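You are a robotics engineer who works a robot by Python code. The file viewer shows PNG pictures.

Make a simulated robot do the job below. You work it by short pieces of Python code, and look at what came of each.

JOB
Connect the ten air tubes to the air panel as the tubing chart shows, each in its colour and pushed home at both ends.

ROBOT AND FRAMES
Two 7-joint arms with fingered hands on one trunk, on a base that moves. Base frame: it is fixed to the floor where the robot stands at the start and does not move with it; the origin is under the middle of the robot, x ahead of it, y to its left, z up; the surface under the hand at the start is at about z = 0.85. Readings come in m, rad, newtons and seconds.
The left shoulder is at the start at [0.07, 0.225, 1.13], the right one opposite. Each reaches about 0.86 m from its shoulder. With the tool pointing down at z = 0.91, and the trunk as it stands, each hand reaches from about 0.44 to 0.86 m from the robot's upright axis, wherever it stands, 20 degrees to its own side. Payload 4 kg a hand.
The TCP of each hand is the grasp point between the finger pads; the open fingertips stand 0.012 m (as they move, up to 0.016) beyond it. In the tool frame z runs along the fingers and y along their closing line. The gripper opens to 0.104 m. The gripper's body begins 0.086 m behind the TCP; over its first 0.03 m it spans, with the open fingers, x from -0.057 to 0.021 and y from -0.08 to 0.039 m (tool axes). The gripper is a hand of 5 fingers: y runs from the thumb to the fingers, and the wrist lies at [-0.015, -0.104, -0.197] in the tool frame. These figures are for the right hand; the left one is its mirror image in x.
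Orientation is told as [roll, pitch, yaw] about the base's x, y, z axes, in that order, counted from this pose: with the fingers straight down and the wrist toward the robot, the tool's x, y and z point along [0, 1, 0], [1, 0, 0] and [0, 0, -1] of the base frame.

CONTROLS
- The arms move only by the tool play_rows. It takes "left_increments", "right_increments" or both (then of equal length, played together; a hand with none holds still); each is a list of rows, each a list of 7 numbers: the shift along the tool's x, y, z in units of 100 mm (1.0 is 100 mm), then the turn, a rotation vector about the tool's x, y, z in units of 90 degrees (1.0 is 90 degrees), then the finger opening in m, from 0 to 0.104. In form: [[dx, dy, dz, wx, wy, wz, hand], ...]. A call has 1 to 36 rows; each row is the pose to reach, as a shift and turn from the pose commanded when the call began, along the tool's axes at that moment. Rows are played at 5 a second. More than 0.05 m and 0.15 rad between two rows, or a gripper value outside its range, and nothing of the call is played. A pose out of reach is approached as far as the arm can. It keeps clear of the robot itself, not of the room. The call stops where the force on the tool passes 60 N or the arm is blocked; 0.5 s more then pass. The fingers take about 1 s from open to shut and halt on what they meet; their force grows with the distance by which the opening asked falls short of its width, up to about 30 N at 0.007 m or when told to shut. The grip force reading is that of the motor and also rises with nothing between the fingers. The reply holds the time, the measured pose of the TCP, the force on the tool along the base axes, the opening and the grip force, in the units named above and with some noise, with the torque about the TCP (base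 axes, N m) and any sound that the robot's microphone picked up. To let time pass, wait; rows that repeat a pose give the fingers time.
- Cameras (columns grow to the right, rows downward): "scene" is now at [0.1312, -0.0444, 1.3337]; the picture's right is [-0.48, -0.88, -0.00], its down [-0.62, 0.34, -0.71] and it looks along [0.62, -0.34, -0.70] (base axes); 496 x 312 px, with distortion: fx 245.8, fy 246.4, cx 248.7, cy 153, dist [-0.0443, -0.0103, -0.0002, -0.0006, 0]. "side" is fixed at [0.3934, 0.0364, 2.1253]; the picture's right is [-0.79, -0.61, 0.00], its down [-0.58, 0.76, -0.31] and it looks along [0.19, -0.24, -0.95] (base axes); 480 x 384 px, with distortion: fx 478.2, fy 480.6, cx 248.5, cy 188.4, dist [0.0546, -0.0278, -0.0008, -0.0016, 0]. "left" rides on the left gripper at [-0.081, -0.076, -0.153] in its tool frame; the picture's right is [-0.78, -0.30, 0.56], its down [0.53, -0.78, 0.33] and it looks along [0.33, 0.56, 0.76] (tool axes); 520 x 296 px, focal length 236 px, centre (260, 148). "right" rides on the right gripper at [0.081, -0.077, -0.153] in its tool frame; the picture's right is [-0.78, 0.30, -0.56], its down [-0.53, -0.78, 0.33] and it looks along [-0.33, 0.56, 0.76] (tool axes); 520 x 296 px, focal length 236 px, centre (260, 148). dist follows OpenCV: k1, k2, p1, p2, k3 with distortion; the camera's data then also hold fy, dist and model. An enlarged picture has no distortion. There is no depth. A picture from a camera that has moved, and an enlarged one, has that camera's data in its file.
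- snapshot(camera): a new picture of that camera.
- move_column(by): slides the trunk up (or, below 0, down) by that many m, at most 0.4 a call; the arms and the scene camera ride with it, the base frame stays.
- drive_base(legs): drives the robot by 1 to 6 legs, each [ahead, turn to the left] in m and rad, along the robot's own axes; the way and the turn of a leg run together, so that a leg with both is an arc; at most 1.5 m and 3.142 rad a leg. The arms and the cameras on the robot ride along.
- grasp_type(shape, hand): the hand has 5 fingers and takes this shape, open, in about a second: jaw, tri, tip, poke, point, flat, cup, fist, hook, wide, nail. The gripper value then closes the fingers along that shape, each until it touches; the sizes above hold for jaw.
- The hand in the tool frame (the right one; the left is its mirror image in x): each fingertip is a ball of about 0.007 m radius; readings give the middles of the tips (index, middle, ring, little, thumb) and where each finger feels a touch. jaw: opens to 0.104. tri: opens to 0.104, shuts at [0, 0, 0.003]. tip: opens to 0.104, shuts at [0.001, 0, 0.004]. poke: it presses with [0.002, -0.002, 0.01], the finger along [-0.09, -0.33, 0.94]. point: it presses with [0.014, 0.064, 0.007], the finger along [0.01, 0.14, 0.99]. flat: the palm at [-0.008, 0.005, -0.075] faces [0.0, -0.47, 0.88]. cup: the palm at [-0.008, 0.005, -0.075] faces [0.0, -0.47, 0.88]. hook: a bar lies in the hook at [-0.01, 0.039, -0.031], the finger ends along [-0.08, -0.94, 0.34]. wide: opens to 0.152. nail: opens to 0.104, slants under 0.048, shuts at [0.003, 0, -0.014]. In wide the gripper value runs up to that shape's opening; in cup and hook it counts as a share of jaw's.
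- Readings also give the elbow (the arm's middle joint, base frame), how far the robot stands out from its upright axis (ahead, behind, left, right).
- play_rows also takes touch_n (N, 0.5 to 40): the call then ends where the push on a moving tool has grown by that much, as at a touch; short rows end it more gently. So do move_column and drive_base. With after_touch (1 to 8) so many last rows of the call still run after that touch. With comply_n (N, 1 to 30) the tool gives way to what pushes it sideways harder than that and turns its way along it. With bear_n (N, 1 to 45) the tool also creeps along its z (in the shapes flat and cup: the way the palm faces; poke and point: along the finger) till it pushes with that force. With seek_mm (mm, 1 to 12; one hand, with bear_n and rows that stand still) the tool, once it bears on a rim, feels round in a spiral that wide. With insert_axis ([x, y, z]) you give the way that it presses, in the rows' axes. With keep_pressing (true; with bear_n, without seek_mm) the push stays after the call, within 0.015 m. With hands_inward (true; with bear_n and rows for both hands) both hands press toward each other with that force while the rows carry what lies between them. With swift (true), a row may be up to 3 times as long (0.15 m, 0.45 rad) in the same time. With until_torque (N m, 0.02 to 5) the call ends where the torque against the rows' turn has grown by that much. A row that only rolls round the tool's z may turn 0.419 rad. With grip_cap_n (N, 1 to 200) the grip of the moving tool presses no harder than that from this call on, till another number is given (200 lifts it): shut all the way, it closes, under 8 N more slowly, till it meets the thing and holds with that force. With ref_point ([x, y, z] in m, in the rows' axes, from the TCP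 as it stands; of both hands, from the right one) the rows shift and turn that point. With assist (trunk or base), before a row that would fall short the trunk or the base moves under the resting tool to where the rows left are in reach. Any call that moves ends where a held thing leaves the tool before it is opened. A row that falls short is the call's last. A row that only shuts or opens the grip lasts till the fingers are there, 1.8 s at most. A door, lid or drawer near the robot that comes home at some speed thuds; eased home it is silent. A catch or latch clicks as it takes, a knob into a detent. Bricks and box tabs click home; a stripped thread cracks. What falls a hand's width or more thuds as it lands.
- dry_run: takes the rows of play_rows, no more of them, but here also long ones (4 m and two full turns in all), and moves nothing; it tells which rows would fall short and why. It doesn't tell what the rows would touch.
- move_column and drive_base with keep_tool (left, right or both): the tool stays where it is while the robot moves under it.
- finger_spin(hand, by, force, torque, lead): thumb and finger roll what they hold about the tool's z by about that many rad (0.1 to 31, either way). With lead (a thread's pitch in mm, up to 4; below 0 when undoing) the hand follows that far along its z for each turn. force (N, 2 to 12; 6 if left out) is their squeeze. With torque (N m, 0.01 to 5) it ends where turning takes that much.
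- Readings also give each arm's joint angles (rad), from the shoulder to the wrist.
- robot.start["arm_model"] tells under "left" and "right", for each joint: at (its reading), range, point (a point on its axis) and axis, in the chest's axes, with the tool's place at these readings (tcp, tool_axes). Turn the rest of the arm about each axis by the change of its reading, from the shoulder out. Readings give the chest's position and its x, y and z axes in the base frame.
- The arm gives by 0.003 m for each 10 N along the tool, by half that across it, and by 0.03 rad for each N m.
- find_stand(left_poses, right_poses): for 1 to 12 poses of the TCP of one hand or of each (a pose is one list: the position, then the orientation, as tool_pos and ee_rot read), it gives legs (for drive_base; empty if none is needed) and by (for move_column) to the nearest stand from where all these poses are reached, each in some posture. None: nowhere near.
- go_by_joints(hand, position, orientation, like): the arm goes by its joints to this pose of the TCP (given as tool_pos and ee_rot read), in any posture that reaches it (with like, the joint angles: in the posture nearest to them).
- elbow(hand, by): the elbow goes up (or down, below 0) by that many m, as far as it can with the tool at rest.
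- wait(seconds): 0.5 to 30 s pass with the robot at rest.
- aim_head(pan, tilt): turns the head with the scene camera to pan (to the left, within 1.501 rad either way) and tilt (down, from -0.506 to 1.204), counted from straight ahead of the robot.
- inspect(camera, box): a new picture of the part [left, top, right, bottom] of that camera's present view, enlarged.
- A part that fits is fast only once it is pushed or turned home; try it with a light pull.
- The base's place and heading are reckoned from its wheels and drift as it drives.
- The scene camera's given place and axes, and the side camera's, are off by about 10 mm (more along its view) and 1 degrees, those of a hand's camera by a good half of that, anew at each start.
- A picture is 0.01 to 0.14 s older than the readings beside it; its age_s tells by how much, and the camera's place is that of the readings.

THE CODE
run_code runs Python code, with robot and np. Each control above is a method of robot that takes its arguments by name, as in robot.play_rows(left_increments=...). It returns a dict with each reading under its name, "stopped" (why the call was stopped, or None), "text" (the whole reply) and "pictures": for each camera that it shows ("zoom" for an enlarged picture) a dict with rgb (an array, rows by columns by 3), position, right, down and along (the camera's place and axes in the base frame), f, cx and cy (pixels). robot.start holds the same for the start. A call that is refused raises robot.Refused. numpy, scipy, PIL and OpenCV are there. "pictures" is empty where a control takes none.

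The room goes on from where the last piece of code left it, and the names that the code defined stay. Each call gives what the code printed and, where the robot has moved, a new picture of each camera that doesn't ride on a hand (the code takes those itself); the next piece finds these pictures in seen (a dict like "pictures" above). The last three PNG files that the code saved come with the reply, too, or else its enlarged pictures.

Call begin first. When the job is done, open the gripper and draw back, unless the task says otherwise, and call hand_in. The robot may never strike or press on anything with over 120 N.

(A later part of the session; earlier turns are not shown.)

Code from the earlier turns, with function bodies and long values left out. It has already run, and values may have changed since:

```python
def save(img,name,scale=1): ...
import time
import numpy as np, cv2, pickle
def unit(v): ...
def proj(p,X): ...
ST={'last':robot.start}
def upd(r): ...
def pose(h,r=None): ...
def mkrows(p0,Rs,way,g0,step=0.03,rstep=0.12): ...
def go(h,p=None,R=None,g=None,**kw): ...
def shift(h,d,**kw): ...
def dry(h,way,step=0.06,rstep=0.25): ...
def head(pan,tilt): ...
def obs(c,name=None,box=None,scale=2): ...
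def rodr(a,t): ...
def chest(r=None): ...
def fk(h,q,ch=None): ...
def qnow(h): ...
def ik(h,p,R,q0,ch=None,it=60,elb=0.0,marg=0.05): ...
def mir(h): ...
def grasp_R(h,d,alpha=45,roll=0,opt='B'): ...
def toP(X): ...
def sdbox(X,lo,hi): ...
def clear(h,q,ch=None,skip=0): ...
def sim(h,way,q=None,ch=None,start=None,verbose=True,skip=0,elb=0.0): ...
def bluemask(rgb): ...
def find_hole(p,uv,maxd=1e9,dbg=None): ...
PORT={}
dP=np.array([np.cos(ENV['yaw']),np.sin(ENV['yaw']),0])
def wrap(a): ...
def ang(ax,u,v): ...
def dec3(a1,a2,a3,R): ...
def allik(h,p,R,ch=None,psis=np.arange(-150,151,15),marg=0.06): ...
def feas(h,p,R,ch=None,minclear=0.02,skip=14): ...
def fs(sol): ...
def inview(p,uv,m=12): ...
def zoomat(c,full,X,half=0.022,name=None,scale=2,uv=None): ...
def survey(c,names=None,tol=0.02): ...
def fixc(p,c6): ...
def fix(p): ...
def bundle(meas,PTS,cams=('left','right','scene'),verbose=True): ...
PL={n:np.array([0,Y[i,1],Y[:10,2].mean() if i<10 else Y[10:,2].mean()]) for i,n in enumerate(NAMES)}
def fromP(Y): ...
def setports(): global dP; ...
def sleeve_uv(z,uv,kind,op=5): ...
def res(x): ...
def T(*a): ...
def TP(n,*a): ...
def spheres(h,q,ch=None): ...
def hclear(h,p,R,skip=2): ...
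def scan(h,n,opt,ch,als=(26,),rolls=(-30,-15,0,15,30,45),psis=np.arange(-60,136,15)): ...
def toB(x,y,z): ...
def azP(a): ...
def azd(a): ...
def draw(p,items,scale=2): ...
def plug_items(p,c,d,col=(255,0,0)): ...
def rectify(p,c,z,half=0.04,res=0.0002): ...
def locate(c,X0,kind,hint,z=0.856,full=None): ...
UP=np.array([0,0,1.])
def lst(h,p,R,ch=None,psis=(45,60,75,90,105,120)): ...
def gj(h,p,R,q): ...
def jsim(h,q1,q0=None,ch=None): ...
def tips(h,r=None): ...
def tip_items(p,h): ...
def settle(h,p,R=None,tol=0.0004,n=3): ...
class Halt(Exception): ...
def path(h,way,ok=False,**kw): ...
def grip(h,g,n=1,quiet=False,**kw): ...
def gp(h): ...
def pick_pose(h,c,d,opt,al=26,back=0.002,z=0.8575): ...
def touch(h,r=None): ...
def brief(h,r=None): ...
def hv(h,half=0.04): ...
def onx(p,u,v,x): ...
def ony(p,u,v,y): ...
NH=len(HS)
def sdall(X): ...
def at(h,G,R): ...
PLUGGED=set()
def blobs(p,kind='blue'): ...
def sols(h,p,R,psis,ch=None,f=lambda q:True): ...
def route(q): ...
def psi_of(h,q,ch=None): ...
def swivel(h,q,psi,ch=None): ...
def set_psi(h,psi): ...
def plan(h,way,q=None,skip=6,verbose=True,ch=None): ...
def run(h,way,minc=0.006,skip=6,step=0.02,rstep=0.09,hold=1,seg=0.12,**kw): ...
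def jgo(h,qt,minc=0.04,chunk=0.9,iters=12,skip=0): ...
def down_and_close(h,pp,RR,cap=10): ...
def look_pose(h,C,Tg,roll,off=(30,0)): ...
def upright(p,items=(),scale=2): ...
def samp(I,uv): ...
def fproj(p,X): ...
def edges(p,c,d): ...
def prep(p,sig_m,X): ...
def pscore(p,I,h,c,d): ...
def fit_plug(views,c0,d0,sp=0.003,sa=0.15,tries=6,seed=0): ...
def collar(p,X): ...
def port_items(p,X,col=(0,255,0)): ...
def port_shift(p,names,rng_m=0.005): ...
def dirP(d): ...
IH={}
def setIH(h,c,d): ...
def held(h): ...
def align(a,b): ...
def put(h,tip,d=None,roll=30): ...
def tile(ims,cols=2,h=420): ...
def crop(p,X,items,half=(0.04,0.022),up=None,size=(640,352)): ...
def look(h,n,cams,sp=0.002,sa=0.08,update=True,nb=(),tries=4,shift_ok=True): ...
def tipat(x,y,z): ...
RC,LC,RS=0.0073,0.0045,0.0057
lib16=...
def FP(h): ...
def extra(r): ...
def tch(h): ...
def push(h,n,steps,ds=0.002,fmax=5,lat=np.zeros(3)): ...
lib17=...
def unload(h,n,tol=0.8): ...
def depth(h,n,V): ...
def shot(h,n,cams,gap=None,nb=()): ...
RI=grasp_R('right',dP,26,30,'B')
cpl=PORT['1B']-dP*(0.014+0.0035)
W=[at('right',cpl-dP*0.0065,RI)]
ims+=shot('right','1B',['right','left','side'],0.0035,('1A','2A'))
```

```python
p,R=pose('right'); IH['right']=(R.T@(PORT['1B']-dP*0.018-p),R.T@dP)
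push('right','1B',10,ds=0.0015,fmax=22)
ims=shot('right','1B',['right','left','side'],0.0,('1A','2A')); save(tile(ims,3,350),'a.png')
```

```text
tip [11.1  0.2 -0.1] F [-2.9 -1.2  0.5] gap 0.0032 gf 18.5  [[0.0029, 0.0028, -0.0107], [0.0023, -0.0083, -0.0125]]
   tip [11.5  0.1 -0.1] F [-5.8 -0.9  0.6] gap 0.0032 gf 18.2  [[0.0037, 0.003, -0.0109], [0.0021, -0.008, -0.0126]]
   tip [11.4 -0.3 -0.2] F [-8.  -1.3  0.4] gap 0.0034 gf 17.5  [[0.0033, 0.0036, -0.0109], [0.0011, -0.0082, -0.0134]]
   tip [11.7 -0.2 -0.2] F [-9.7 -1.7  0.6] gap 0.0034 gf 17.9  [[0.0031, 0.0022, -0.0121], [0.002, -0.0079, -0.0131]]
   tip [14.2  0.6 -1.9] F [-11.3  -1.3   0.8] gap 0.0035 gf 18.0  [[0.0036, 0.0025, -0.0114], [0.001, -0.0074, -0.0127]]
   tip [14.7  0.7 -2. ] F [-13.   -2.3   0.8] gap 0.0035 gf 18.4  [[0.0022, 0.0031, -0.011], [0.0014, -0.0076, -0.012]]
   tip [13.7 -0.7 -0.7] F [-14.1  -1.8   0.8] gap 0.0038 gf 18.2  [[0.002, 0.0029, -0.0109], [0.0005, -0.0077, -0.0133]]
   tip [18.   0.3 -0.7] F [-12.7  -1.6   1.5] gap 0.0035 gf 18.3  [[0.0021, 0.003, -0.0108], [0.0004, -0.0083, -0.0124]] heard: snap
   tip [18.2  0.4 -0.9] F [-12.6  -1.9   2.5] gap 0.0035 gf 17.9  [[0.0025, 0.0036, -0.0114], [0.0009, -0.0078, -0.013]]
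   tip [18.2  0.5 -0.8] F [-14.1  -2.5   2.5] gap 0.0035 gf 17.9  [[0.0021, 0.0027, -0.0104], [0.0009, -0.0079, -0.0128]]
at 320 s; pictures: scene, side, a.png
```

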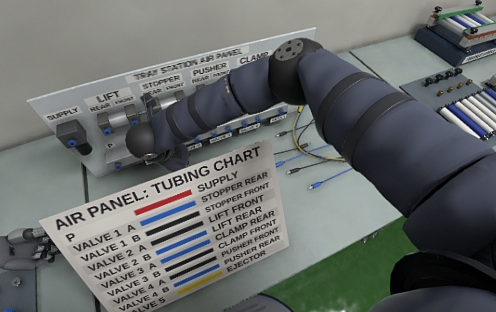

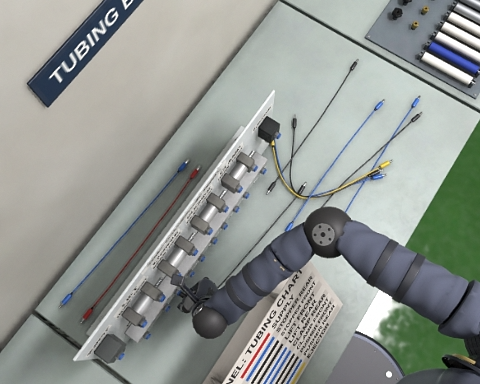

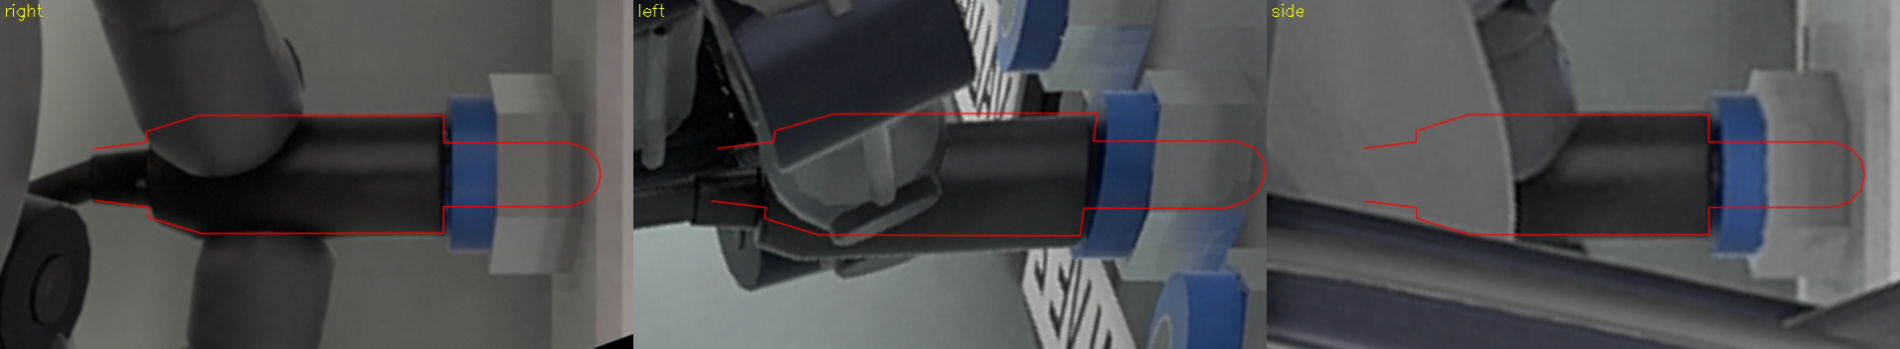

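```python
lib18=r'''
def tug(h,n,f=5):
    unload(h,n); p0=pose(h)[0]
    for i in range(5):
        shift(h,-dP*0.0012,hold=3,quiet=True); F=FP(h)
        if F[0]>f: break
    print('   tug',F.round(1),'hand moved mm %.1f'%((pose(h)[0]-p0)@dP*1000)); return F
'''
open('lib18.py','w').write(lib18); exec(lib18)
tug('right','1B'); ims=shot('right','1B',['right'],0.0)
unload('right','1B'); grip('right',0.02,n=5); PLUGGED.add('1B')
ims+=shot('right','1B',['right','left'],0.0,('1A','2A')); save(tile(ims,3,350),'a.png')
p,R=pose('right'); G=toP(p+R@gp('right'))[0]; print(G)
RI=grasp_R('right',dP,24,30,'B')
W=[at('right',toB(-0.03,G[1]-0.002,0.965),RI),at('right',toB(-0.04,0.06,0.99),RI),at('right',toB(-0.05,-0.1,1.02),RI),at('right',toB(-0.07,-0.3,1.10),grasp_R('right',azP(30),24,15,'B'))]
plan('right',W,skip=2)
```

```text
unloaded [-0.6 -0.1  2.8]
   tug [7.1 1.2 3. ] hand moved mm -2.3
   unloaded [ 0.1 -0.4  0.9]
t=336.5 right p=[0.5754 0.0527 0.9176] e=[ 0.452  0.526 -1.505] F=[ 0.3 -0.9 -0.4] gap=0.0213 gf=0.1
[-0.0211  0.1273  0.9306]
  err 0.0000 (0.017, 'plug1B', 2) [ 1.51  0.04 -2.02  1.41 -1.95  1.21  0.13] psi 72
  err 0.0000 (0.032, 'lports', 2) [ 1.59  0.24 -2.04  1.63 -1.97  1.21  0.13] psi 70
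  err 0.0000 (0.043, 'uports', 3) [ 1.72  0.69 -2.12  1.86 -2.    1.12 -0.08] psi 68
  err 0.0000 (0.044, 'uports', 4) [ 2.06  1.24 -2.29  1.88 -1.98  0.98 -1.18] psi 74
at 337 s; pictures: scene, side, a.png
```

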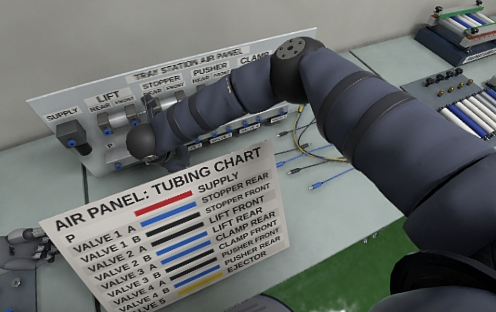

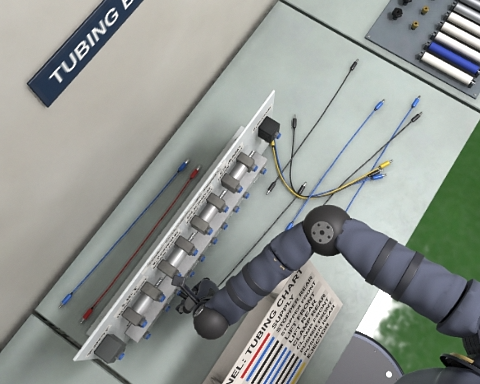

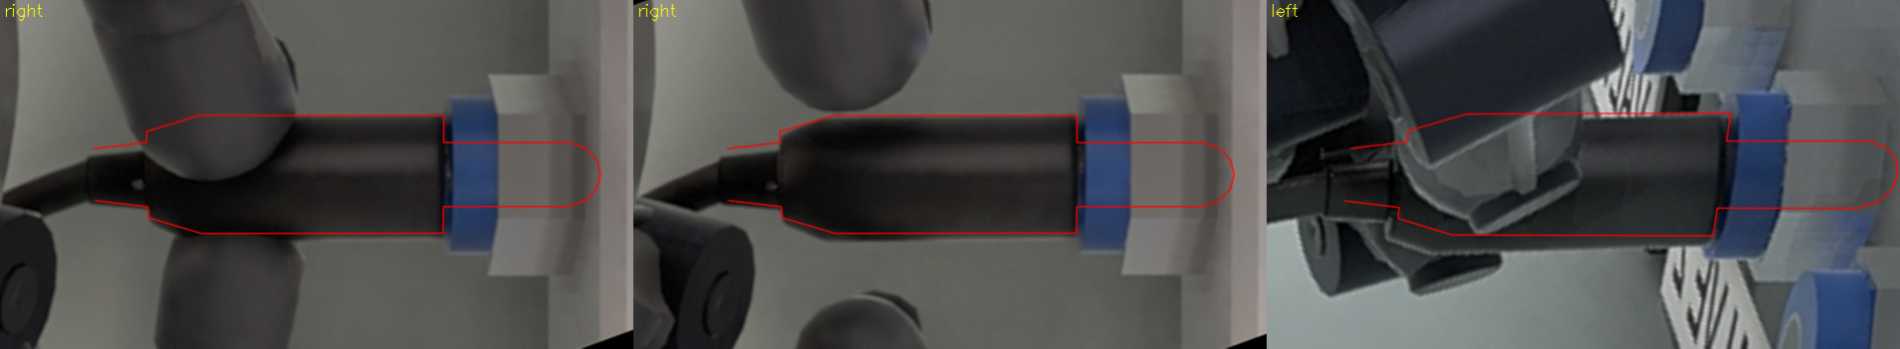

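```python
def radial(h):
    z=-pose(h)[1][:,2]; return unit(z-dP*(z@dP))
run('right',[(p+radial('right')*0.022-dP*0.004,R)],skip=2,step=0.008)
W[0]=at('right',toB(-0.033,0.11,0.968),RI)
run('right',W+[at('right',toB(-0.12,-0.55,1.25),grasp_R('right',azP(60),20,10,'B'))],skip=2,step=0.035,rstep=0.13,seg=0.2)
a=obs('side','a.png',[190,50,440,330]); b=obs('scene','b.png',[250,70,450,210])
```

```text
t=337.6 right p=[0.5725 0.0417 0.9357] e=[ 0.452  0.526 -1.505] F=[0.9 0.3 0.1] gap=0.0213 gf=0.0
   q [ 1.478  0.058 -2.046  1.401 -2.005  1.182  0.168] psi 71 (0.019, 'lports', 2)
t=347.3 right p=[ 0.5183 -0.6351  1.2345] e=[ 0.349  0.175 -0.46 ] F=[-0.2 -0.6  0.1] gap=0.0211 gf=0.0
   q [ 2.059  1.384 -1.868  1.023 -1.344  1.264 -2.93 ] psi 97 (0.259, 'plate', 2)
at 347 s; pictures: scene, side, a.png, b.png
```

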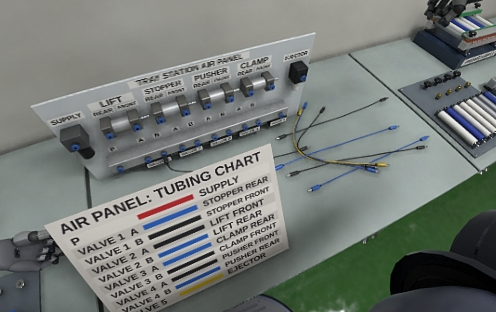

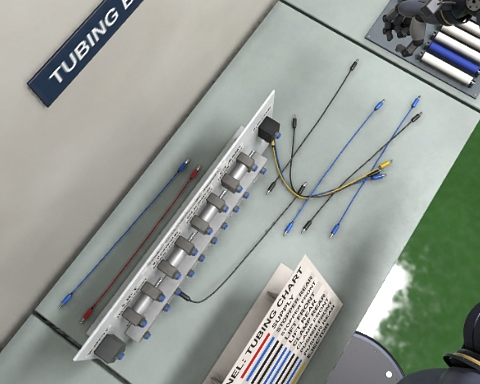

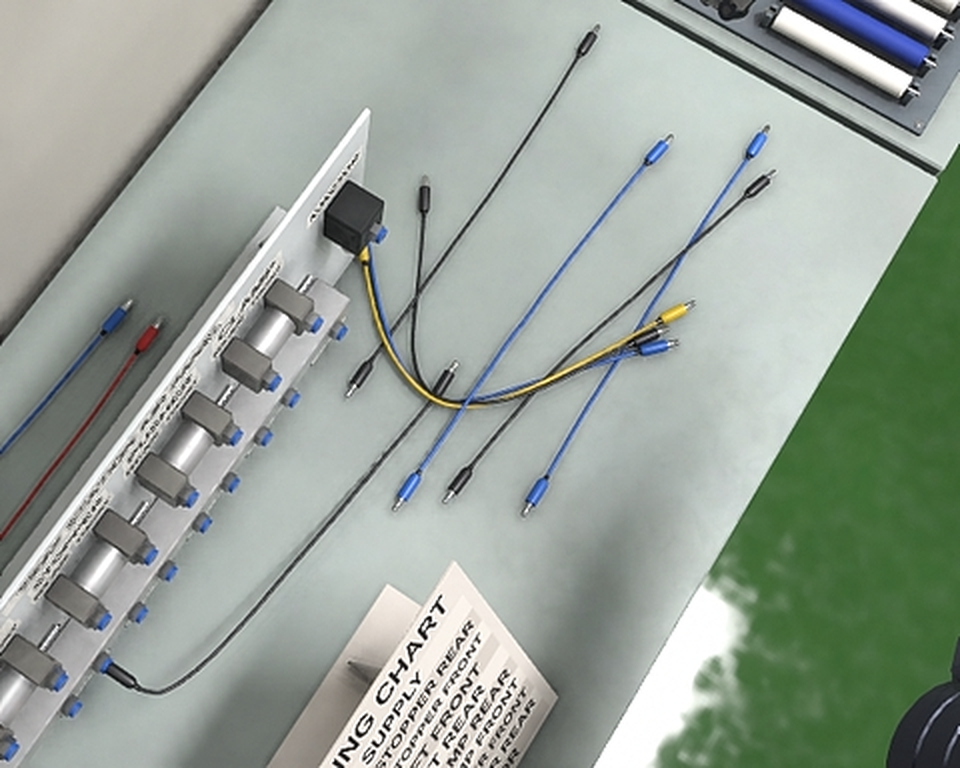

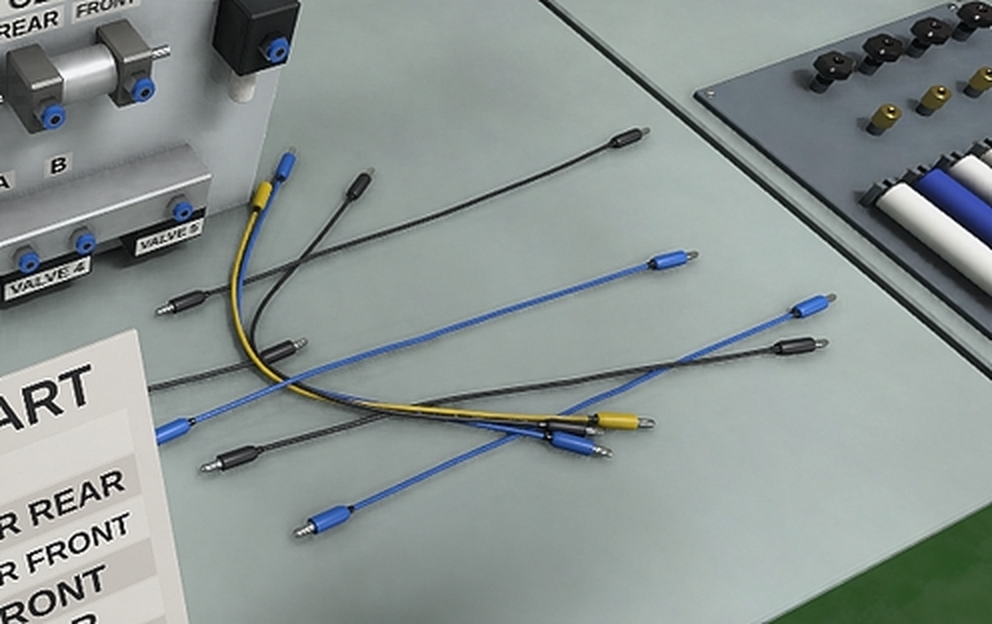

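```python
lib19=r'''
def topmap(x0,x1,y0,y1,res=0.0006,z=0.855,c='side',n=2,name='m.png',marks=(),grid=0.05):
    """panel frame: up is +x, left is +y"""
    xs=np.arange(x1,x0,-res); ys=np.arange(y1,y0,-res); out=np.zeros((len(xs),len(ys),3),np.uint8); full=fix(obs(c))
    for i in np.array_split(np.arange(len(xs)),n):
        for j in np.array_split(np.arange(len(ys)),n):
            A,B=np.meshgrid(xs[i],ys[j],indexing='ij'); X=fromP(np.c_[A.ravel(),B.ravel(),np.full(A.size,z)])
            uv=proj(full,X[::97]); H,W=full['rgb'].shape[:2]; b=[max(0,uv[:,0].min()-4),max(0,uv[:,1].min()-4),min(W,uv[:,0].max()+4),min(H,uv[:,1].max()+4)]
            if b[2]-b[0]<8 or b[3]-b[1]<8: continue
            p=fix(obs(c,None,[int(v) for v in b])); uv=fproj(p,X).astype(np.float32)
            out[np.ix_(i,j)]=cv2.remap(np.ascontiguousarray(p['rgb']),uv[:,0].reshape(A.shape),uv[:,1].reshape(A.shape),cv2.INTER_CUBIC)
    for gx in np.arange(np.ceil(x0/grid),x1/grid)*grid:
        for gy in np.arange(np.ceil(y0/grid),y1/grid)*grid: cv2.circle(out,(int((y1-gy)/res),int((x1-gx)/res)),1,(255,0,0),-1)
        cv2.putText(out,'%.2f'%gx,(0,int((x1-gx)/res)+4),0,0.4,(200,0,0),1)
    for gy in np.arange(np.ceil(y0/grid),y1/grid)*grid: cv2.putText(out,'%.2f'%gy,(int((y1-gy)/res)-18,12),0,0.4,(200,0,0),1)
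    for X in marks:
        Y=toP(X)[0]; cv2.circle(out,(int((y1-Y[1])/res),int((x1-Y[0])/res)),6,(255,0,255),1)
    save(out,name); return out
'''
open('lib19.py','w').write(lib19); exec(lib19)
topmap(-0.44,0.14,-0.82,-0.08,n=3);
```

```text
at 347 s; pictures: m.png
```

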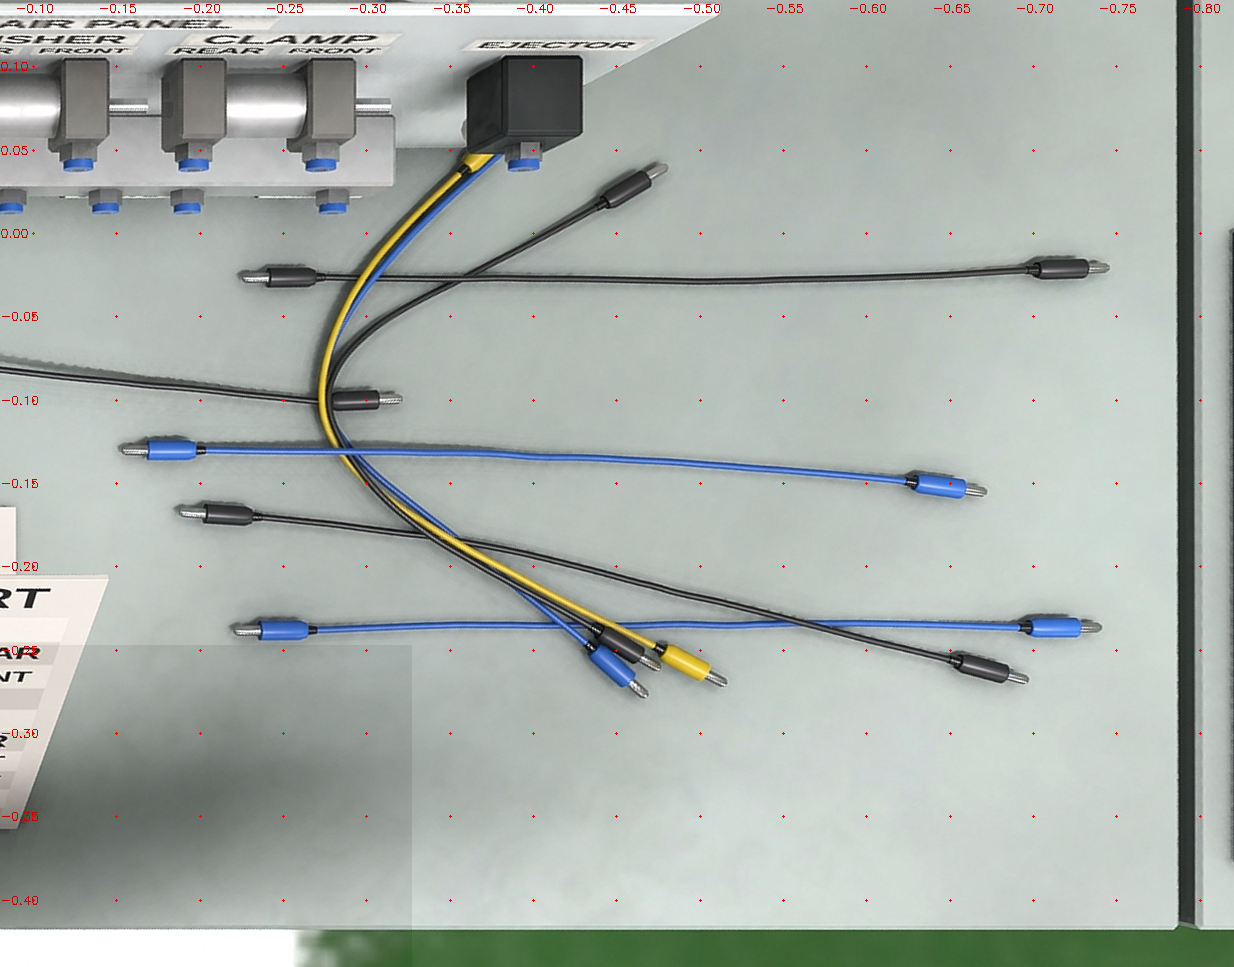

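```python
for zc in(1.2,1.31,1.42):
  ch=(np.array([0,0,zc]),np.eye(3)); print('trunk',zc)
  for x,y,hd in[(-0.168,-0.215,90),(-0.238,-0.25,90),(-0.30,-0.2,90),(-0.30,-0.2,65),(-0.34,-0.25,90),(-0.34,-0.25,65),(-0.385,-0.25,90),(-0.385,-0.25,65)]:
    pp,RR=pick_pose('right',toB(x,y,0.856),azP(hd),'B',28)
    s=[(psi,q) for psi,q,mg in allik('right',pp,RR,ch,np.arange(30,136,15),0.08) if q[1]<1.55 and q[4]+q[6]<-3.0 and clear('right',q,ch,15)[0][0]>0.015]
    print('  ',x,y,hd,[(int(a),*[float(v) for v in q[[0,4,5,6]].round(1)]) for a,q in s])
```

```text
trunk 1.2
   -0.168 -0.215 90 [(75, 0.7, -1.8, 0.3, -2.6), (90, -0.1, -1.8, 0.5, -2.7), (105, -0.2, -1.9, 0.8, -2.8), (120, -0.2, -1.9, 1.0, -2.9)]
   -0.238 -0.25 90 []
   -0.3 -0.2 90 [(90, -1.0, -1.9, 0.6, -2.8)]
   -0.3 -0.2 65 []
   -0.34 -0.25 90 []
   -0.34 -0.25 65 [(105, -1.0, -2.1, 0.8, -2.7), (120, -0.9, -2.1, 1.0, -2.9)]
   -0.385 -0.25 90 []
   -0.385 -0.25 65 []
trunk 1.31
   -0.168 -0.215 90 [(45, 1.4, -1.4, -0.2, -2.8), (75, 0.4, -1.7, 0.2, -2.8)]
   -0.238 -0.25 90 [(45, 1.2, -1.9, -0.2, -2.5)]
   -0.3 -0.2 90 [(75, -0.7, -2.0, 0.2, -2.8)]
   -0.3 -0.2 65 [(105, -0.8, -2.7, 0.5, -2.3), (120, -0.7, -2.5, 0.6, -2.7)]
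   -0.34 -0.25 90 [(45, -1.1, -2.4, -0.1, -2.3)]
   -0.34 -0.25 65 [(90, -1.0, -2.3, 0.4, -2.6)]
   -0.385 -0.25 90 []
   -0.385 -0.25 65 []
trunk 1.42
   -0.168 -0.215 90 [(30, 1.1, -1.6, -0.5, -2.5), (45, 0.9, -1.8, -0.3, -2.4), (60, 0.7, -2.4, -0.2, -2.0)]
   -0.238 -0.25 90 [(30, 0.9, -1.8, -0.5, -2.5), (45, 0.6, -2.2, -0.3, -2.3)]
   -0.3 -0.2 90 [(60, -0.1, -2.2, -0.1, -2.6)]
   -0.3 -0.2 65 [(105, -0.6, -2.7, 0.3, -2.4)]
   -0.34 -0.25 90 [(30, 0.3, -2.0, -0.4, -2.6), (45, -0.2, -2.5, -0.3, -2.3)]
   -0.34 -0.25 65 []
   -0.385 -0.25 90 [(30, -0.3, -2.2, -0.4, -2.5)]
   -0.385 -0.25 65 []
at 347 s; pictures: none, as the robot has not moved
```

```python
r=upd(robot.move_column(by=0.10,keep_tool='left')); print(r['stopped'],chest()[0],pose('left')[0],clear('left',qnow('left'))[0]); print(qnow('right'))
def GB(x,y,z,hd,al,ro=0,opt='B',h='right'): return at(h,toB(x,y,z),grasp_R(h,azP(hd),al,ro,opt))
cB,dB,p0=locate('side',toB(-0.13,-0.183,0.856),'blue',[0,1,0])
pp,RR=pick_pose('right',cB,azP(77),'B',12,back=0.0)
Wa=[GB(-0.13,-0.32,1.1,65,12),(pp+UP*0.09+[0,-0.03,0],RR),(pp+UP*0.02,RR)]
Wb=[GB(-0.135,-0.22,1.0,80,20),GB(-0.14,-0.32,1.2,70,30),GB(-0.14,-0.45,1.39,50,35)]
Wc=[GB(-0.345,-0.72,1.39,25,30),GB(-0.345,-0.71,1.33,25,30),GB(-0.345,-0.55,1.24,45,30),GB(-0.345,-0.38,1.08,70,25),GB(-0.345,-0.27,0.93,85,15),GB(-0.345,-0.245,0.862,88,12)]
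plan('right',Wa+[(pp,RR)]+Wb+Wc,skip=15)
dry('right',Wa+[(pp,RR)]+Wb+Wc,step=0.1,rstep=0.4);
```

```text
None [ 0.0012 -0.0001  1.4358] [0.4277 0.2771 0.9766] (0.073, 'table', 4)
[ 2.056  1.384 -1.866  1.025 -1.346  1.26  -2.927]
side sleeve [ 0.4853 -0.2708  0.856 ] az 94.2 size mm [11.2 27.8] panel [-0.1302 -0.1835  0.856 ]
  err 0.0000 (0.145, 'uports', 16) [ 1.66  1.41 -2.2   1.92 -2.48  0.62 -1.65] psi 69
  err 0.0208 (0.04, 'chart', 22) [ 0.53  1.06 -1.24  1.71 -2.81  0.6  -1.69] psi 85
  err 0.0203 (0.032, 'chart', 22) [ 0.1   0.68 -0.63  1.5  -2.81  0.61 -2.21] psi 117
  err 0.0138 (0.043, 'chart', 22) [ 0.06  0.59 -0.52  1.42 -2.81  0.57 -2.37] psi 125
  err 0.0000 (0.037, 'chart', 22) [ 0.03  0.97 -0.45  1.79 -2.4   0.65 -2.4 ] psi 106
  err 0.0002 (0.105, 'chart', 22) [-0.17  1.87 -0.36  1.95 -1.48  0.16 -2.35] psi 57
  err 0.0000 (0.21, 'plate', 16) [ 0.36  2.05 -0.53  1.71 -0.96  0.55 -2.52] psi 66
  err 0.0003 (0.38, 'plate', 16) [ 0.79  2.03 -1.05  1.04 -0.79  0.84 -2.95] psi 71
  err 0.0003 (0.436, 'chart', 39) [ 0.94  2.02 -1.26  1.16 -0.81  0.7  -2.95] psi 69
  err 0.0020 (0.412, 'table', 15) [ 1.58  2.22 -1.71  1.72 -1.18  0.71 -2.95] psi 85
  err 0.0786 (0.252, 'table', 15) [ 2.05  2.39 -2.33  1.98 -1.57  0.7  -2.95] psi 93
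  err 0.2649 (0.214, 'table', 15) [ 1.98  2.1  -2.52  2.06 -2.81  0.19 -2.21] psi 81
  err 0.3570 (0.255, 'chart', 22) [ 2.12  2.34 -2.52  2.02 -2.78  0.26 -2.59] psi 92
right hand would fall short: row 25, 26, 27, 28, 29 (row 25: joint 7 at its end (1 is at the shoulder); short by 0.047 m and 0.105 rad; another posture of the arm reaches the last pose; with assist the robot looks for a place from which the rows are in reach)
right fingertips at the last pose, as now bent (base frame): [[0.294, -0.346, 0.863], [0.273, -0.366, 0.892], [0.27, -0.383, 0.897], [0.27, -0.395, 0.901], [0.258, -0.349, 0.863]]
at 349 s; pictures: scene, side, 662_zoom.png
```

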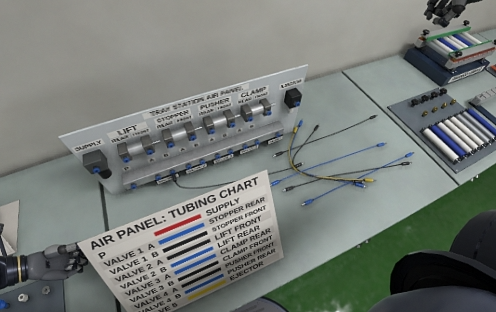

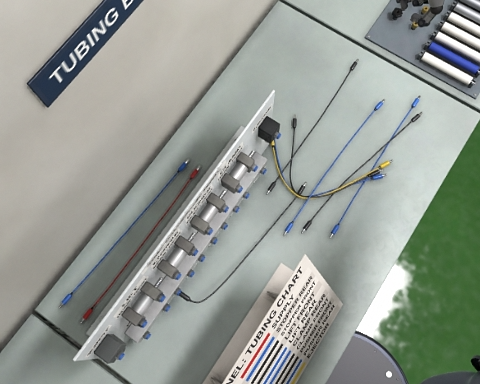

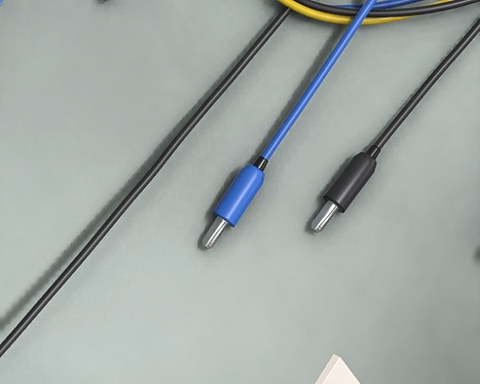

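```python
lib20=r'''
PS=np.arange(30,151,7.5)
def ncost(h,q,mg,c):
    return 0.6*max(0,0.35-mg)/0.35+1.5*max(0,0.03-c)/0.03+0.8*max(0,0.3-abs(q[5]))/0.3+0.8*max(0,0.2-abs(q[1]-np.pi/2))/0.2
def autoplan(h,way,q0=None,free=False,skip=6,minc=0.008,ch=None,start=None,verbose=True,f=None):
    q0=qnow(h) if q0 is None else q0; p0,Rs=start or (way[0][:2] if free else pose(h))
    rows=[(np.asarray(p0,float),Rs,0)]+mkrows(np.asarray(p0,float),Rs,way[1:] if free else way,0,0.03,0.11); L=[]; prev=None
    for i,(p,R,_) in enumerate(rows):
        S=allik(h,p,R,ch,PS,0.06)
        if f: S=[s for s in S if f(s[1])]
        if prev is None and not free: S.append((psi_of(h,q0,ch),q0,0.3))
        if not S: print('   no posture at row',i,'of',len(rows),toP(p)[0]); return None
        Q=np.array([s[1] for s in S]); ps=np.array([s[0] for s in S]); hc=hclear(h,p,R,skip)
        if hc[0]<minc and i>0: print('   hand too near at row',i,toP(p)[0],hc); return None
        if prev is None: cost=np.zeros(len(S)) if free else np.r_[np.full(len(S)-1,np.inf),0.0]; par=[None]*len(S)
        else:
            D=np.abs(Q[:,None]-prev[0][None]).max(2); dps=np.abs(ps[:,None]-prev[2][None])
            M=np.where((D<0.5)&(dps<8),prev[1][None]+D*D*2+dps*0.01,np.inf); cost=M.min(1); par=[(i-1,int(k)) for k in M.argmin(1)]
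        D=np.abs(Q[:,None]-Q[None]).max(2); nb=(D<0.5)&(np.abs(ps[:,None]-ps[None])<8.5); cl=np.full(len(S),np.nan)
        def cc(k):
            if np.isnan(cl[k]): cl[k]=clear(h,Q[k],ch,NH)[0][0]
            return cl[k]
        for k in np.where(np.isfinite(cost))[0]:
            if cc(k)<minc and i>0: cost[k]=np.inf
        done=set()
        while True:
            o=[k for k in np.argsort(cost) if k not in done and np.isfinite(cost[k])]
            if not o: break
            k=o[0]; done.add(k)
            for j in np.where(nb[k])[0]:
                if j not in done and cost[k]+0.25+D[k,j]**2*2<cost[j] and cc(j)>=minc: cost[j]=cost[k]+0.25+D[k,j]**2*2; par[j]=(i,int(k))
        if not np.isfinite(cost).any(): print('   no continuous posture at row',i,'of',len(rows),toP(p)[0],prev[0][prev[1].argmin()].round(2) if prev else ''); return None
        cost=cost+np.array([ncost(h,s[1],s[2],c if np.isfinite(c) else 1) for s,c in zip(S,cl)])
        prev=(Q,cost,ps); L.append((S,par,cl))
    node=(len(rows)-1,int(cost.argmin())); out={}
    while node is not None:
        i,k=node; out.setdefault(i,(rows[i][0],rows[i][1],L[i][0][k][0],L[i][0][k][1],L[i][0][k][2],L[i][2][k])); node=L[i][1][k]
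    T=[out[i] for i in range(len(rows))]
    if verbose: print('   plan',len(T),'rows cost %.1f'%cost.min(),'min margin %.2f'%min(t[4] for t in T),'min arm clear %.3f'%np.nanmin([t[5] for t in T]),'psi',[int(t[2]) for t in T[::max(1,len(T)//10)]],'\n     q0',T[0][3].round(2),'q1',T[-1][3].round(2))
    return T
def follow(h,T,skip=6,minc=0.005,hold=1,slow=1,**kw):
    i=0; N=len(T)-1; tried=False
    while i<N:
        q=qnow(h); j=i; why=''
        while j<min(N,i+8):
            q,e=ik(h,T[j+1][0],T[j+1][1],q,it=20); c=clear(h,q,skip=skip)[0]; dps=abs(psi_of(h,q)-T[j+1][2]); dq=np.abs(q-T[j+1][3]).max()
            hard=e>0.003 or (c[0]<minc and c[0]<clear(h,qnow(h),skip=skip)[0][0]-0.001)
            if hard or ((dps>13 or dq>0.7) and not(tried and j==i)): why=f'e {e:.4f} {c} dpsi {dps:.0f} dq {dq:.2f} q {q.round(2)} plan {T[j+1][3].round(2)}'; break
            j+=1
            if tried and (dps>13 or dq>0.7): break
        if j==i:
            if tried: raise Halt(f'follow stuck at {i}/{N}: '+why)
            set_psi(h,T[i+1][2],quiet=True); tried=True; continue
        path(h,[t[:2] for t in T[i+1:j+1]],step=0.045/slow,rstep=0.14/slow,hold=hold if j==N else 0,quiet=True,**kw)
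        if np.linalg.norm(pose(h)[0]-T[j][0])>0.012: brief(h); raise Halt('fell short')
        i=j; tried=False
    brief(h); print('   q',qnow(h).round(2),'psi %.0f'%psi_of(h,qnow(h)),clear(h,qnow(h),skip=skip)[0])
def set_psi(h,psi,quiet=False):
    for i in range(2):
        q=qnow(h)
        if abs(psi_of(h,q)-psi)<3: break
        dz=fk(h,swivel(h,q,psi))[2][3,2]-fk(h,q)[2][3,2]
        if abs(dz)<0.01: break
        r=upd(robot.elbow(hand=h,by=float(dz)))
        if r['stopped']:
            print('elbow:',r['stopped'])
            if 'left the tool' in r['stopped'] or 'force' in r['stopped']: raise Halt(r['stopped'])
            break
    if not quiet: print('   psi %.0f'%psi_of(h,qnow(h)),qnow(h))
def move(h,way,skip=6,minc=0.008,slow=1,hold=1,**kw):
    T=autoplan(h,way,skip=skip,minc=minc)
    if T is None: raise Halt('no plan')
    follow(h,T,skip=skip,minc=min(minc,0.005),slow=slow,hold=hold,**kw)
def GB(x,y,z,hd,al,ro=0,opt='B',h='right'): return at(h,toB(x,y,z),grasp_R(h,azP(hd),al,ro*mir(h),opt))
'''
open('lib20.py','w').write(lib20); exec(lib20)
t0=time.time(); T=autoplan('right',Wa+[(pp,RR)]+Wb+Wc,free=True,skip=15); print(time.time()-t0)
```

```text
plan 73 rows cost 0.7 min margin 0.45 min arm clear 0.088 psi [142, 142, 142, 142, 142, 142, 142, 142, 142, 142, 142] 
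     q0 [-0.01  0.61  0.23  1.92  0.57 -1.31  0.45] q1 [-0.51  0.05  0.53  1.71  0.93 -0.91 -0.8 ]
5.444788932800293
at 349 s; pictures: none, as the robot has not moved
```

```python
PS=np.arange(30,128,7.5)
_ncost=ncost
def ncost(h,q,mg,c): return _ncost(h,q,mg,c)+0.15*abs(psi_of(h,q)-90)/30
T=autoplan('right',Wa+[(pp,RR)]+Wb+Wc,free=True,skip=15,f=lambda q:q[1]<1.5)
def rewind(h,q57):
    """change the wrist posture with the hand high and free"""
    q=qnow(h).copy(); s=np.sign(q[5]); q[5]=0.55*s; jgo(h,q)
    q=qnow(h).copy(); q[4]=q57[0]; q[6]=q57[2]; q[5]=0.55*s; jgo(h,q)
    if np.sign(q57[1])!=s:
        q=qnow(h).copy(); q[5]=q57[1]; jgo(h,q,chunk=3)
go('right',pose('right')[0]+[-0.03,0.13,0.0],quiet=True); print(qnow('right'))
rewind('right',(1.3,-0.9,0.4))
```

```text
plan 73 rows cost 10.9 min margin 0.10 min arm clear 0.097 psi [90, 90, 90, 90, 112, 120, 127, 127, 127, 120, 90] 
     q0 [ 0.15  1.32 -0.49  1.92  0.74 -0.82  1.14] q1 [-0.67  0.69 -0.05  1.71  0.88 -0.32 -0.05]
[ 2.072  1.571 -1.784  1.667 -1.56   1.29  -2.435]
   jgo -> [ 2.012  1.569 -1.723  1.655 -1.531  0.548 -2.47 ] psi 102 [ 0.5914 -0.4948  1.4583]
   jgo -> [ 1.709  1.566 -1.41   1.646  1.271  0.546  0.421] psi 102 [ 0.5511 -0.4797  1.6679]
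   jgo -> [ 1.62   1.569 -1.316  1.66   1.264 -0.913  0.442] psi 102 [ 0.5558 -0.5658  1.3888]
at 372 s; pictures: scene, side
```

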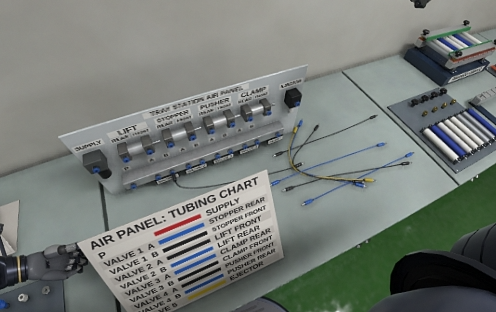

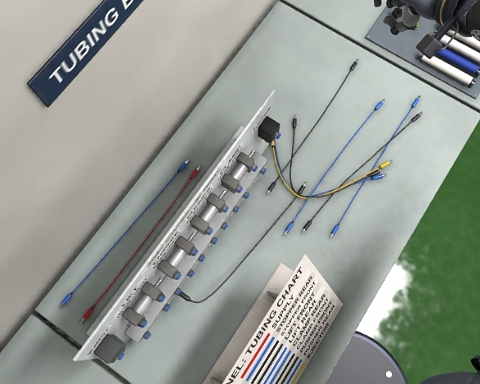

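```python
grip('right',0.024,n=3,quiet=True)
move('right',Wa,skip=15)
ims=down_and_close('right',pp,RR,cap=8)
save(tile(ims,3,330),'a.png')
T=autoplan('right',Wb+Wc,skip=15)
```

```text
no continuous posture at row 1 of 23 [-0.0838 -0.4692  1.3637] [ 1.62  1.57 -1.32  1.66  1.26 -0.91  0.44]
Traceback (most recent call last):
  File "code70", line 3, in <module>
    move('right',Wa,skip=15)
    ~~~~^^^^^^^^^^^^^^^^^^^^
Halt: no plan
at 372 s; pictures: scene, side
```

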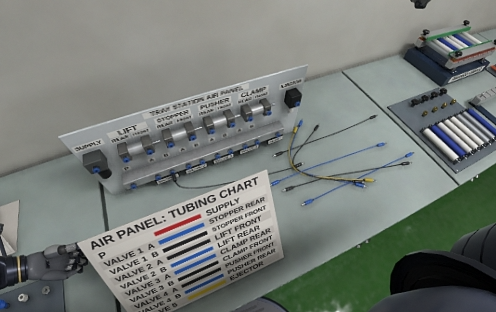

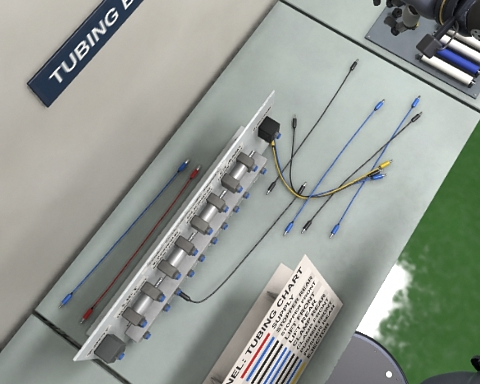

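```python
q=qnow('right').copy(); q[1]=1.3; q[0]=1.2; q[2]=-0.7; jgo('right',q)
print(qnow('right'))
move('right',Wa,skip=15)
ims=down_and_close('right',pp,RR,cap=8)
save(tile(ims,3,330),'a.png')
T=autoplan('right',Wb+Wc,skip=15)
```

```text
jgo -> [ 1.62   1.37  -1.216  1.655  1.354 -0.799  0.475] psi 106 [ 0.6228 -0.4413  1.4596]
[ 1.62   1.37  -1.216  1.655  1.354 -0.799  0.475]
   plan 25 rows cost 2.5 min margin 0.56 min arm clear 0.099 psi [112, 112, 112, 105, 105, 97, 97, 90, 90, 90, 90, 90, 90] 
     q0 [ 1.31  1.33 -0.83  1.65  1.3  -0.88  0.44] q1 [ 0.46  0.86 -1.24  1.48  0.1  -0.54  1.53]
t=387.5 right p=[ 0.4868 -0.27    0.8635] e=[ 0.214 -0.004 -0.162] F=[-0.5  0.1 -0.9] gap=0.0244 gf=0.2
   q [ 0.26  0.82 -0.94  1.52  0.18 -0.58  1.27] psi 102 (0.033, 'chart', 22)
t=388.0 right p=[ 0.4867 -0.2727  0.8623] e=[ 0.204 -0.004 -0.153] F=[0.  0.9 0.4] gap=0.0244 gf=0.1
   q [ 0.293  0.827 -0.983  1.515  0.176 -0.569  1.288] psi 100 (0.034, 'chart', 22)
t=391.4 right p=[ 0.4874 -0.27    0.8431] e=[ 0.213  0.004 -0.162] F=[ 0.2 -0.5  0.3] gap=0.0243 gf=0.0
   stopped in row 11 (right hand): the force on the tool changed by as much as was asked; the commanded pose now lies on the row's line, as far along as the tool got
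   grip point [ 0.4861 -0.2693  0.8575] wanted [ 0.4853 -0.2708  0.8575]
t=394.6 right p=[ 0.4887 -0.2719  0.8433] e=[ 0.213  0.002 -0.162] F=[-0.4 -0.6  2.9] gap=0.0068 gf=6.8
   right_touch: [[0.0036, 0.004, -0.0134], -, -, -, [0.0034, -0.0066, -0.015]]
t=397.2 right p=[ 0.4862 -0.2721  0.8587] e=[ 0.213  0.004 -0.162] F=[ 0.1  0.1 -0.4] gap=0.0055 gf=7.6
   right_touch: [[0.0028, 0.0036, -0.014], -, -, -, [0.003, -0.0064, -0.0147]]
   plan 62 rows cost 11.2 min margin 0.08 min arm clear 0.096 psi [100, 90, 97, 112, 120, 127, 127, 127, 120, 112, 90] 
     q0 [ 0.29  0.81 -0.97  1.5   0.19 -0.56  1.28] q1 [-0.68  0.7  -0.05  1.72  0.88 -0.33 -0.03]
at 397 s; pictures: scene, side, a.png
```

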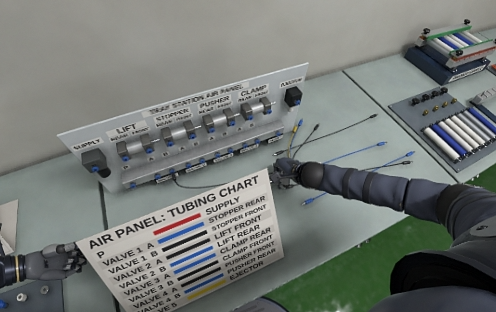

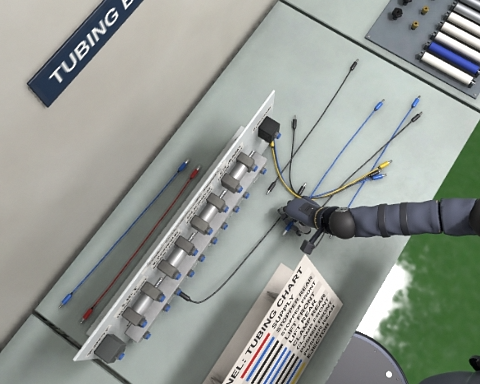

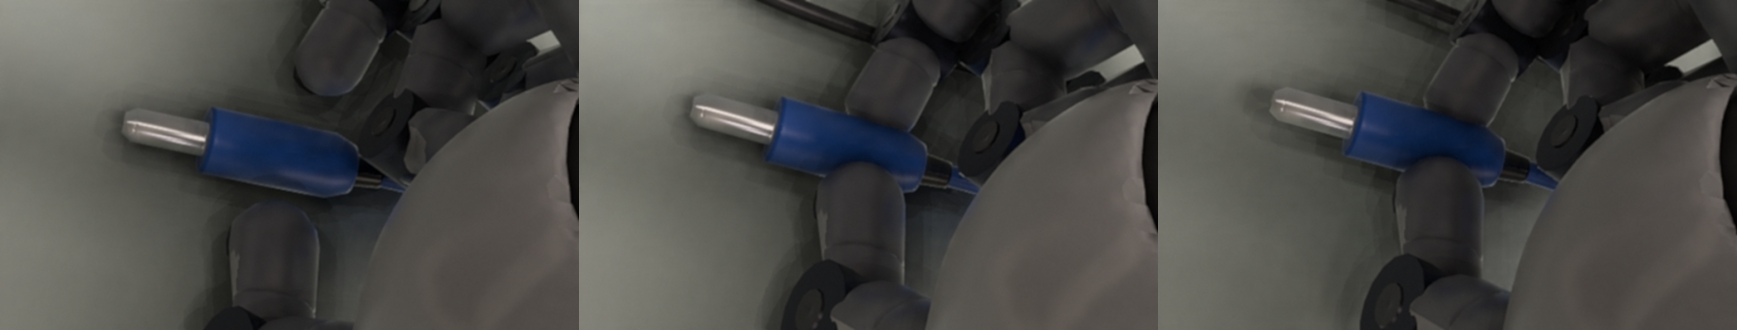

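```python
T=autoplan('right',Wb+Wc,skip=15,verbose=False); k=min(range(len(T)),key=lambda i:np.linalg.norm(T[i][0]-Wb[-1][0]))
follow('right',T[:k+1],skip=15,hold=5)
head(-0.8,0.75)
```

```text
t=407.5 right p=[ 0.4982 -0.5338  1.3754] e=[ 0.61  -0.006 -0.631] F=[ 0.3  0.4 -0.3] gap=0.0053 gf=8.2
   right_touch: [[0.0035, 0.004, -0.0149], -, -, -, [0.0035, -0.007, -0.0151]]
   q [-0.3   1.37  0.8   1.71  1.45 -1.23  0.84] psi 118 (0.361, 'plate', 16)
at 409 s; pictures: scene, side
```

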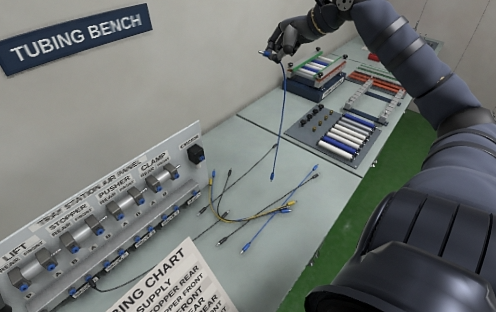

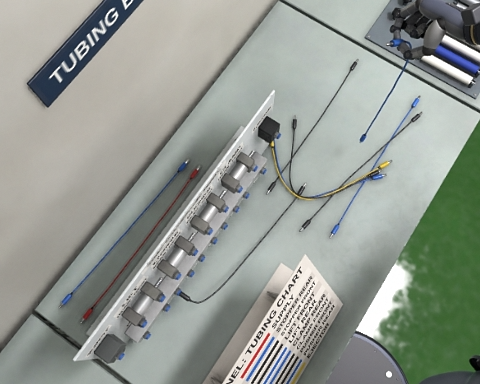

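```python
Wc1=[GB(-0.325,-0.69,1.39,25,30)]
Wc2=[GB(-0.325,-0.69,1.32,25,30),GB(-0.345,-0.55,1.24,45,30),GB(-0.36,-0.38,1.08,70,25),GB(-0.365,-0.27,0.93,85,15),GB(-0.365,-0.235,0.863,88,12)]
T=autoplan('right',Wc1+Wc2,skip=15); k=min(range(len(T)),key=lambda i:np.linalg.norm(T[i][0]-Wc1[-1][0]))
follow('right',T[:k+1],skip=15,hold=10)
follow('right',T[k:],skip=15)
grip('right',0.024,n=4,quiet=True)
shift('right',UP*0.06,step=0.02,quiet=True)
move('right',[GB(-0.25,-0.35,1.15,80,10)],skip=15)
head(-0.55,0.95)
b=obs('scene','b.png',[200,90,440,260])
```

```text
plan 39 rows cost 8.0 min margin 0.18 min arm clear 0.172 psi [118, 120, 127, 127, 127, 127, 127, 127, 120, 120, 120, 112, 105] 
     q0 [-0.3   1.37  0.8   1.71  1.45 -1.23  0.84] q1 [-0.72  0.43  0.17  1.76  0.99 -0.51 -0.41]
t=417.6 right p=[ 0.3313 -0.7897  1.3744] e=[ 0.523  0.003 -1.068] F=[-0.3  0.1  0.2] gap=0.0051 gf=7.6
   right_touch: [[0.0027, 0.005, -0.0135], -, -, -, [0.0028, -0.0068, -0.0147]]
   q [-0.72  1.27  1.52  1.22  1.25 -1.4   0.47] psi 135 (0.411, 'chart', 39)
t=426.7 right p=[ 0.2566 -0.3385  0.8458] e=[ 0.212 -0.002  0.029] F=[-0.4  0.2  0.1] gap=0.0053 gf=8.0
   right_touch: [[0.0025, 0.0034, -0.0146], -, -, -, [0.003, -0.0072, -0.0151]]
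   q [-0.7   0.36  0.23  1.76  1.   -0.57 -0.49] psi 111 (0.056, 'table', 15)
   plan 11 rows cost 1.5 min margin 0.30 min arm clear 0.226 psi [112, 112, 112, 112, 112, 112, 112, 112, 112, 112, 112] 
     q0 [-0.79  0.36  0.33  1.98  0.93 -0.7  -0.35] q1 [-0.68  0.92  0.71  2.14  1.13 -1.1   0.26]
t=432.5 right p=[ 0.3762 -0.4451  1.1366] e=[ 0.178 -0.007 -0.111] F=[-0.2 -0.3 -1. ] gap=0.0238 gf=0.1
   q [-0.51  0.78  0.7   2.15  1.08 -1.27  0.17] psi 125 (0.27, 'uports', 16)
at 434 s; pictures: scene, side, b.png
```

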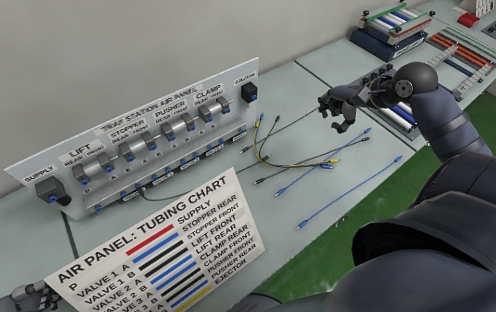

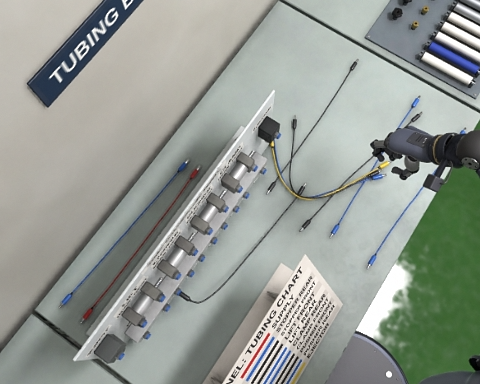

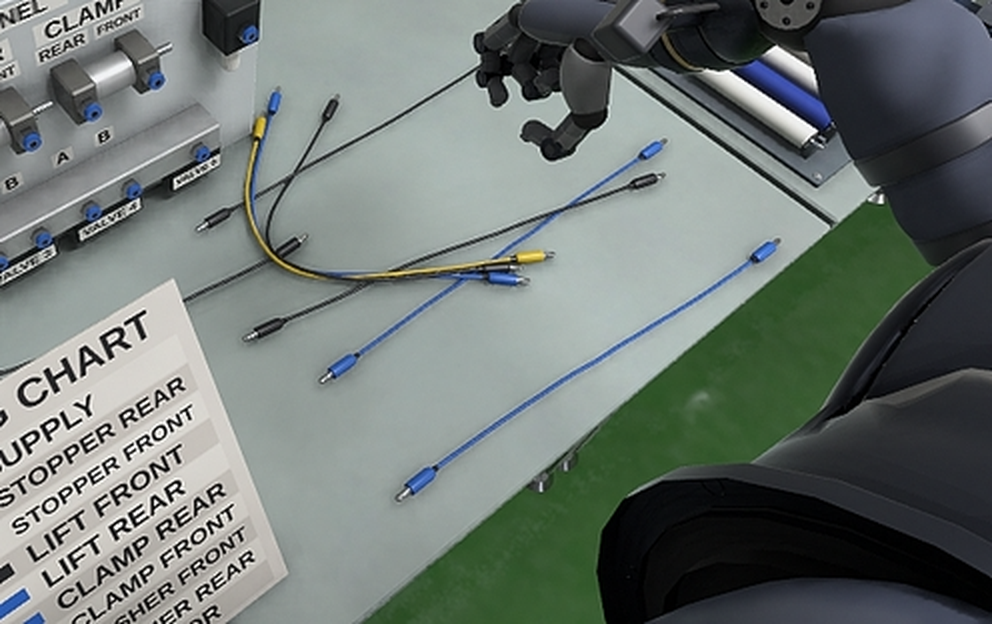

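```python
ims=[]; sc=fix(obs('scene')); sd=fix(obs('side'))
for c_,f_,X,hf in(('side',sd,toB(-0.11,-0.29,.857),0.06),('scene',sc,toB(-0.13,-0.29,.857),0.04),('scene',sc,toB(-0.22,-0.42,.857),0.05),('scene',sc,toB(0.03,-0.36,.857),0.05)):
    ims.append(draw(zoomat(c_,f_,X,hf),[]))
save(tile(ims,2,480),'a.png')
```

```text
at 434 s; pictures: a.png
```

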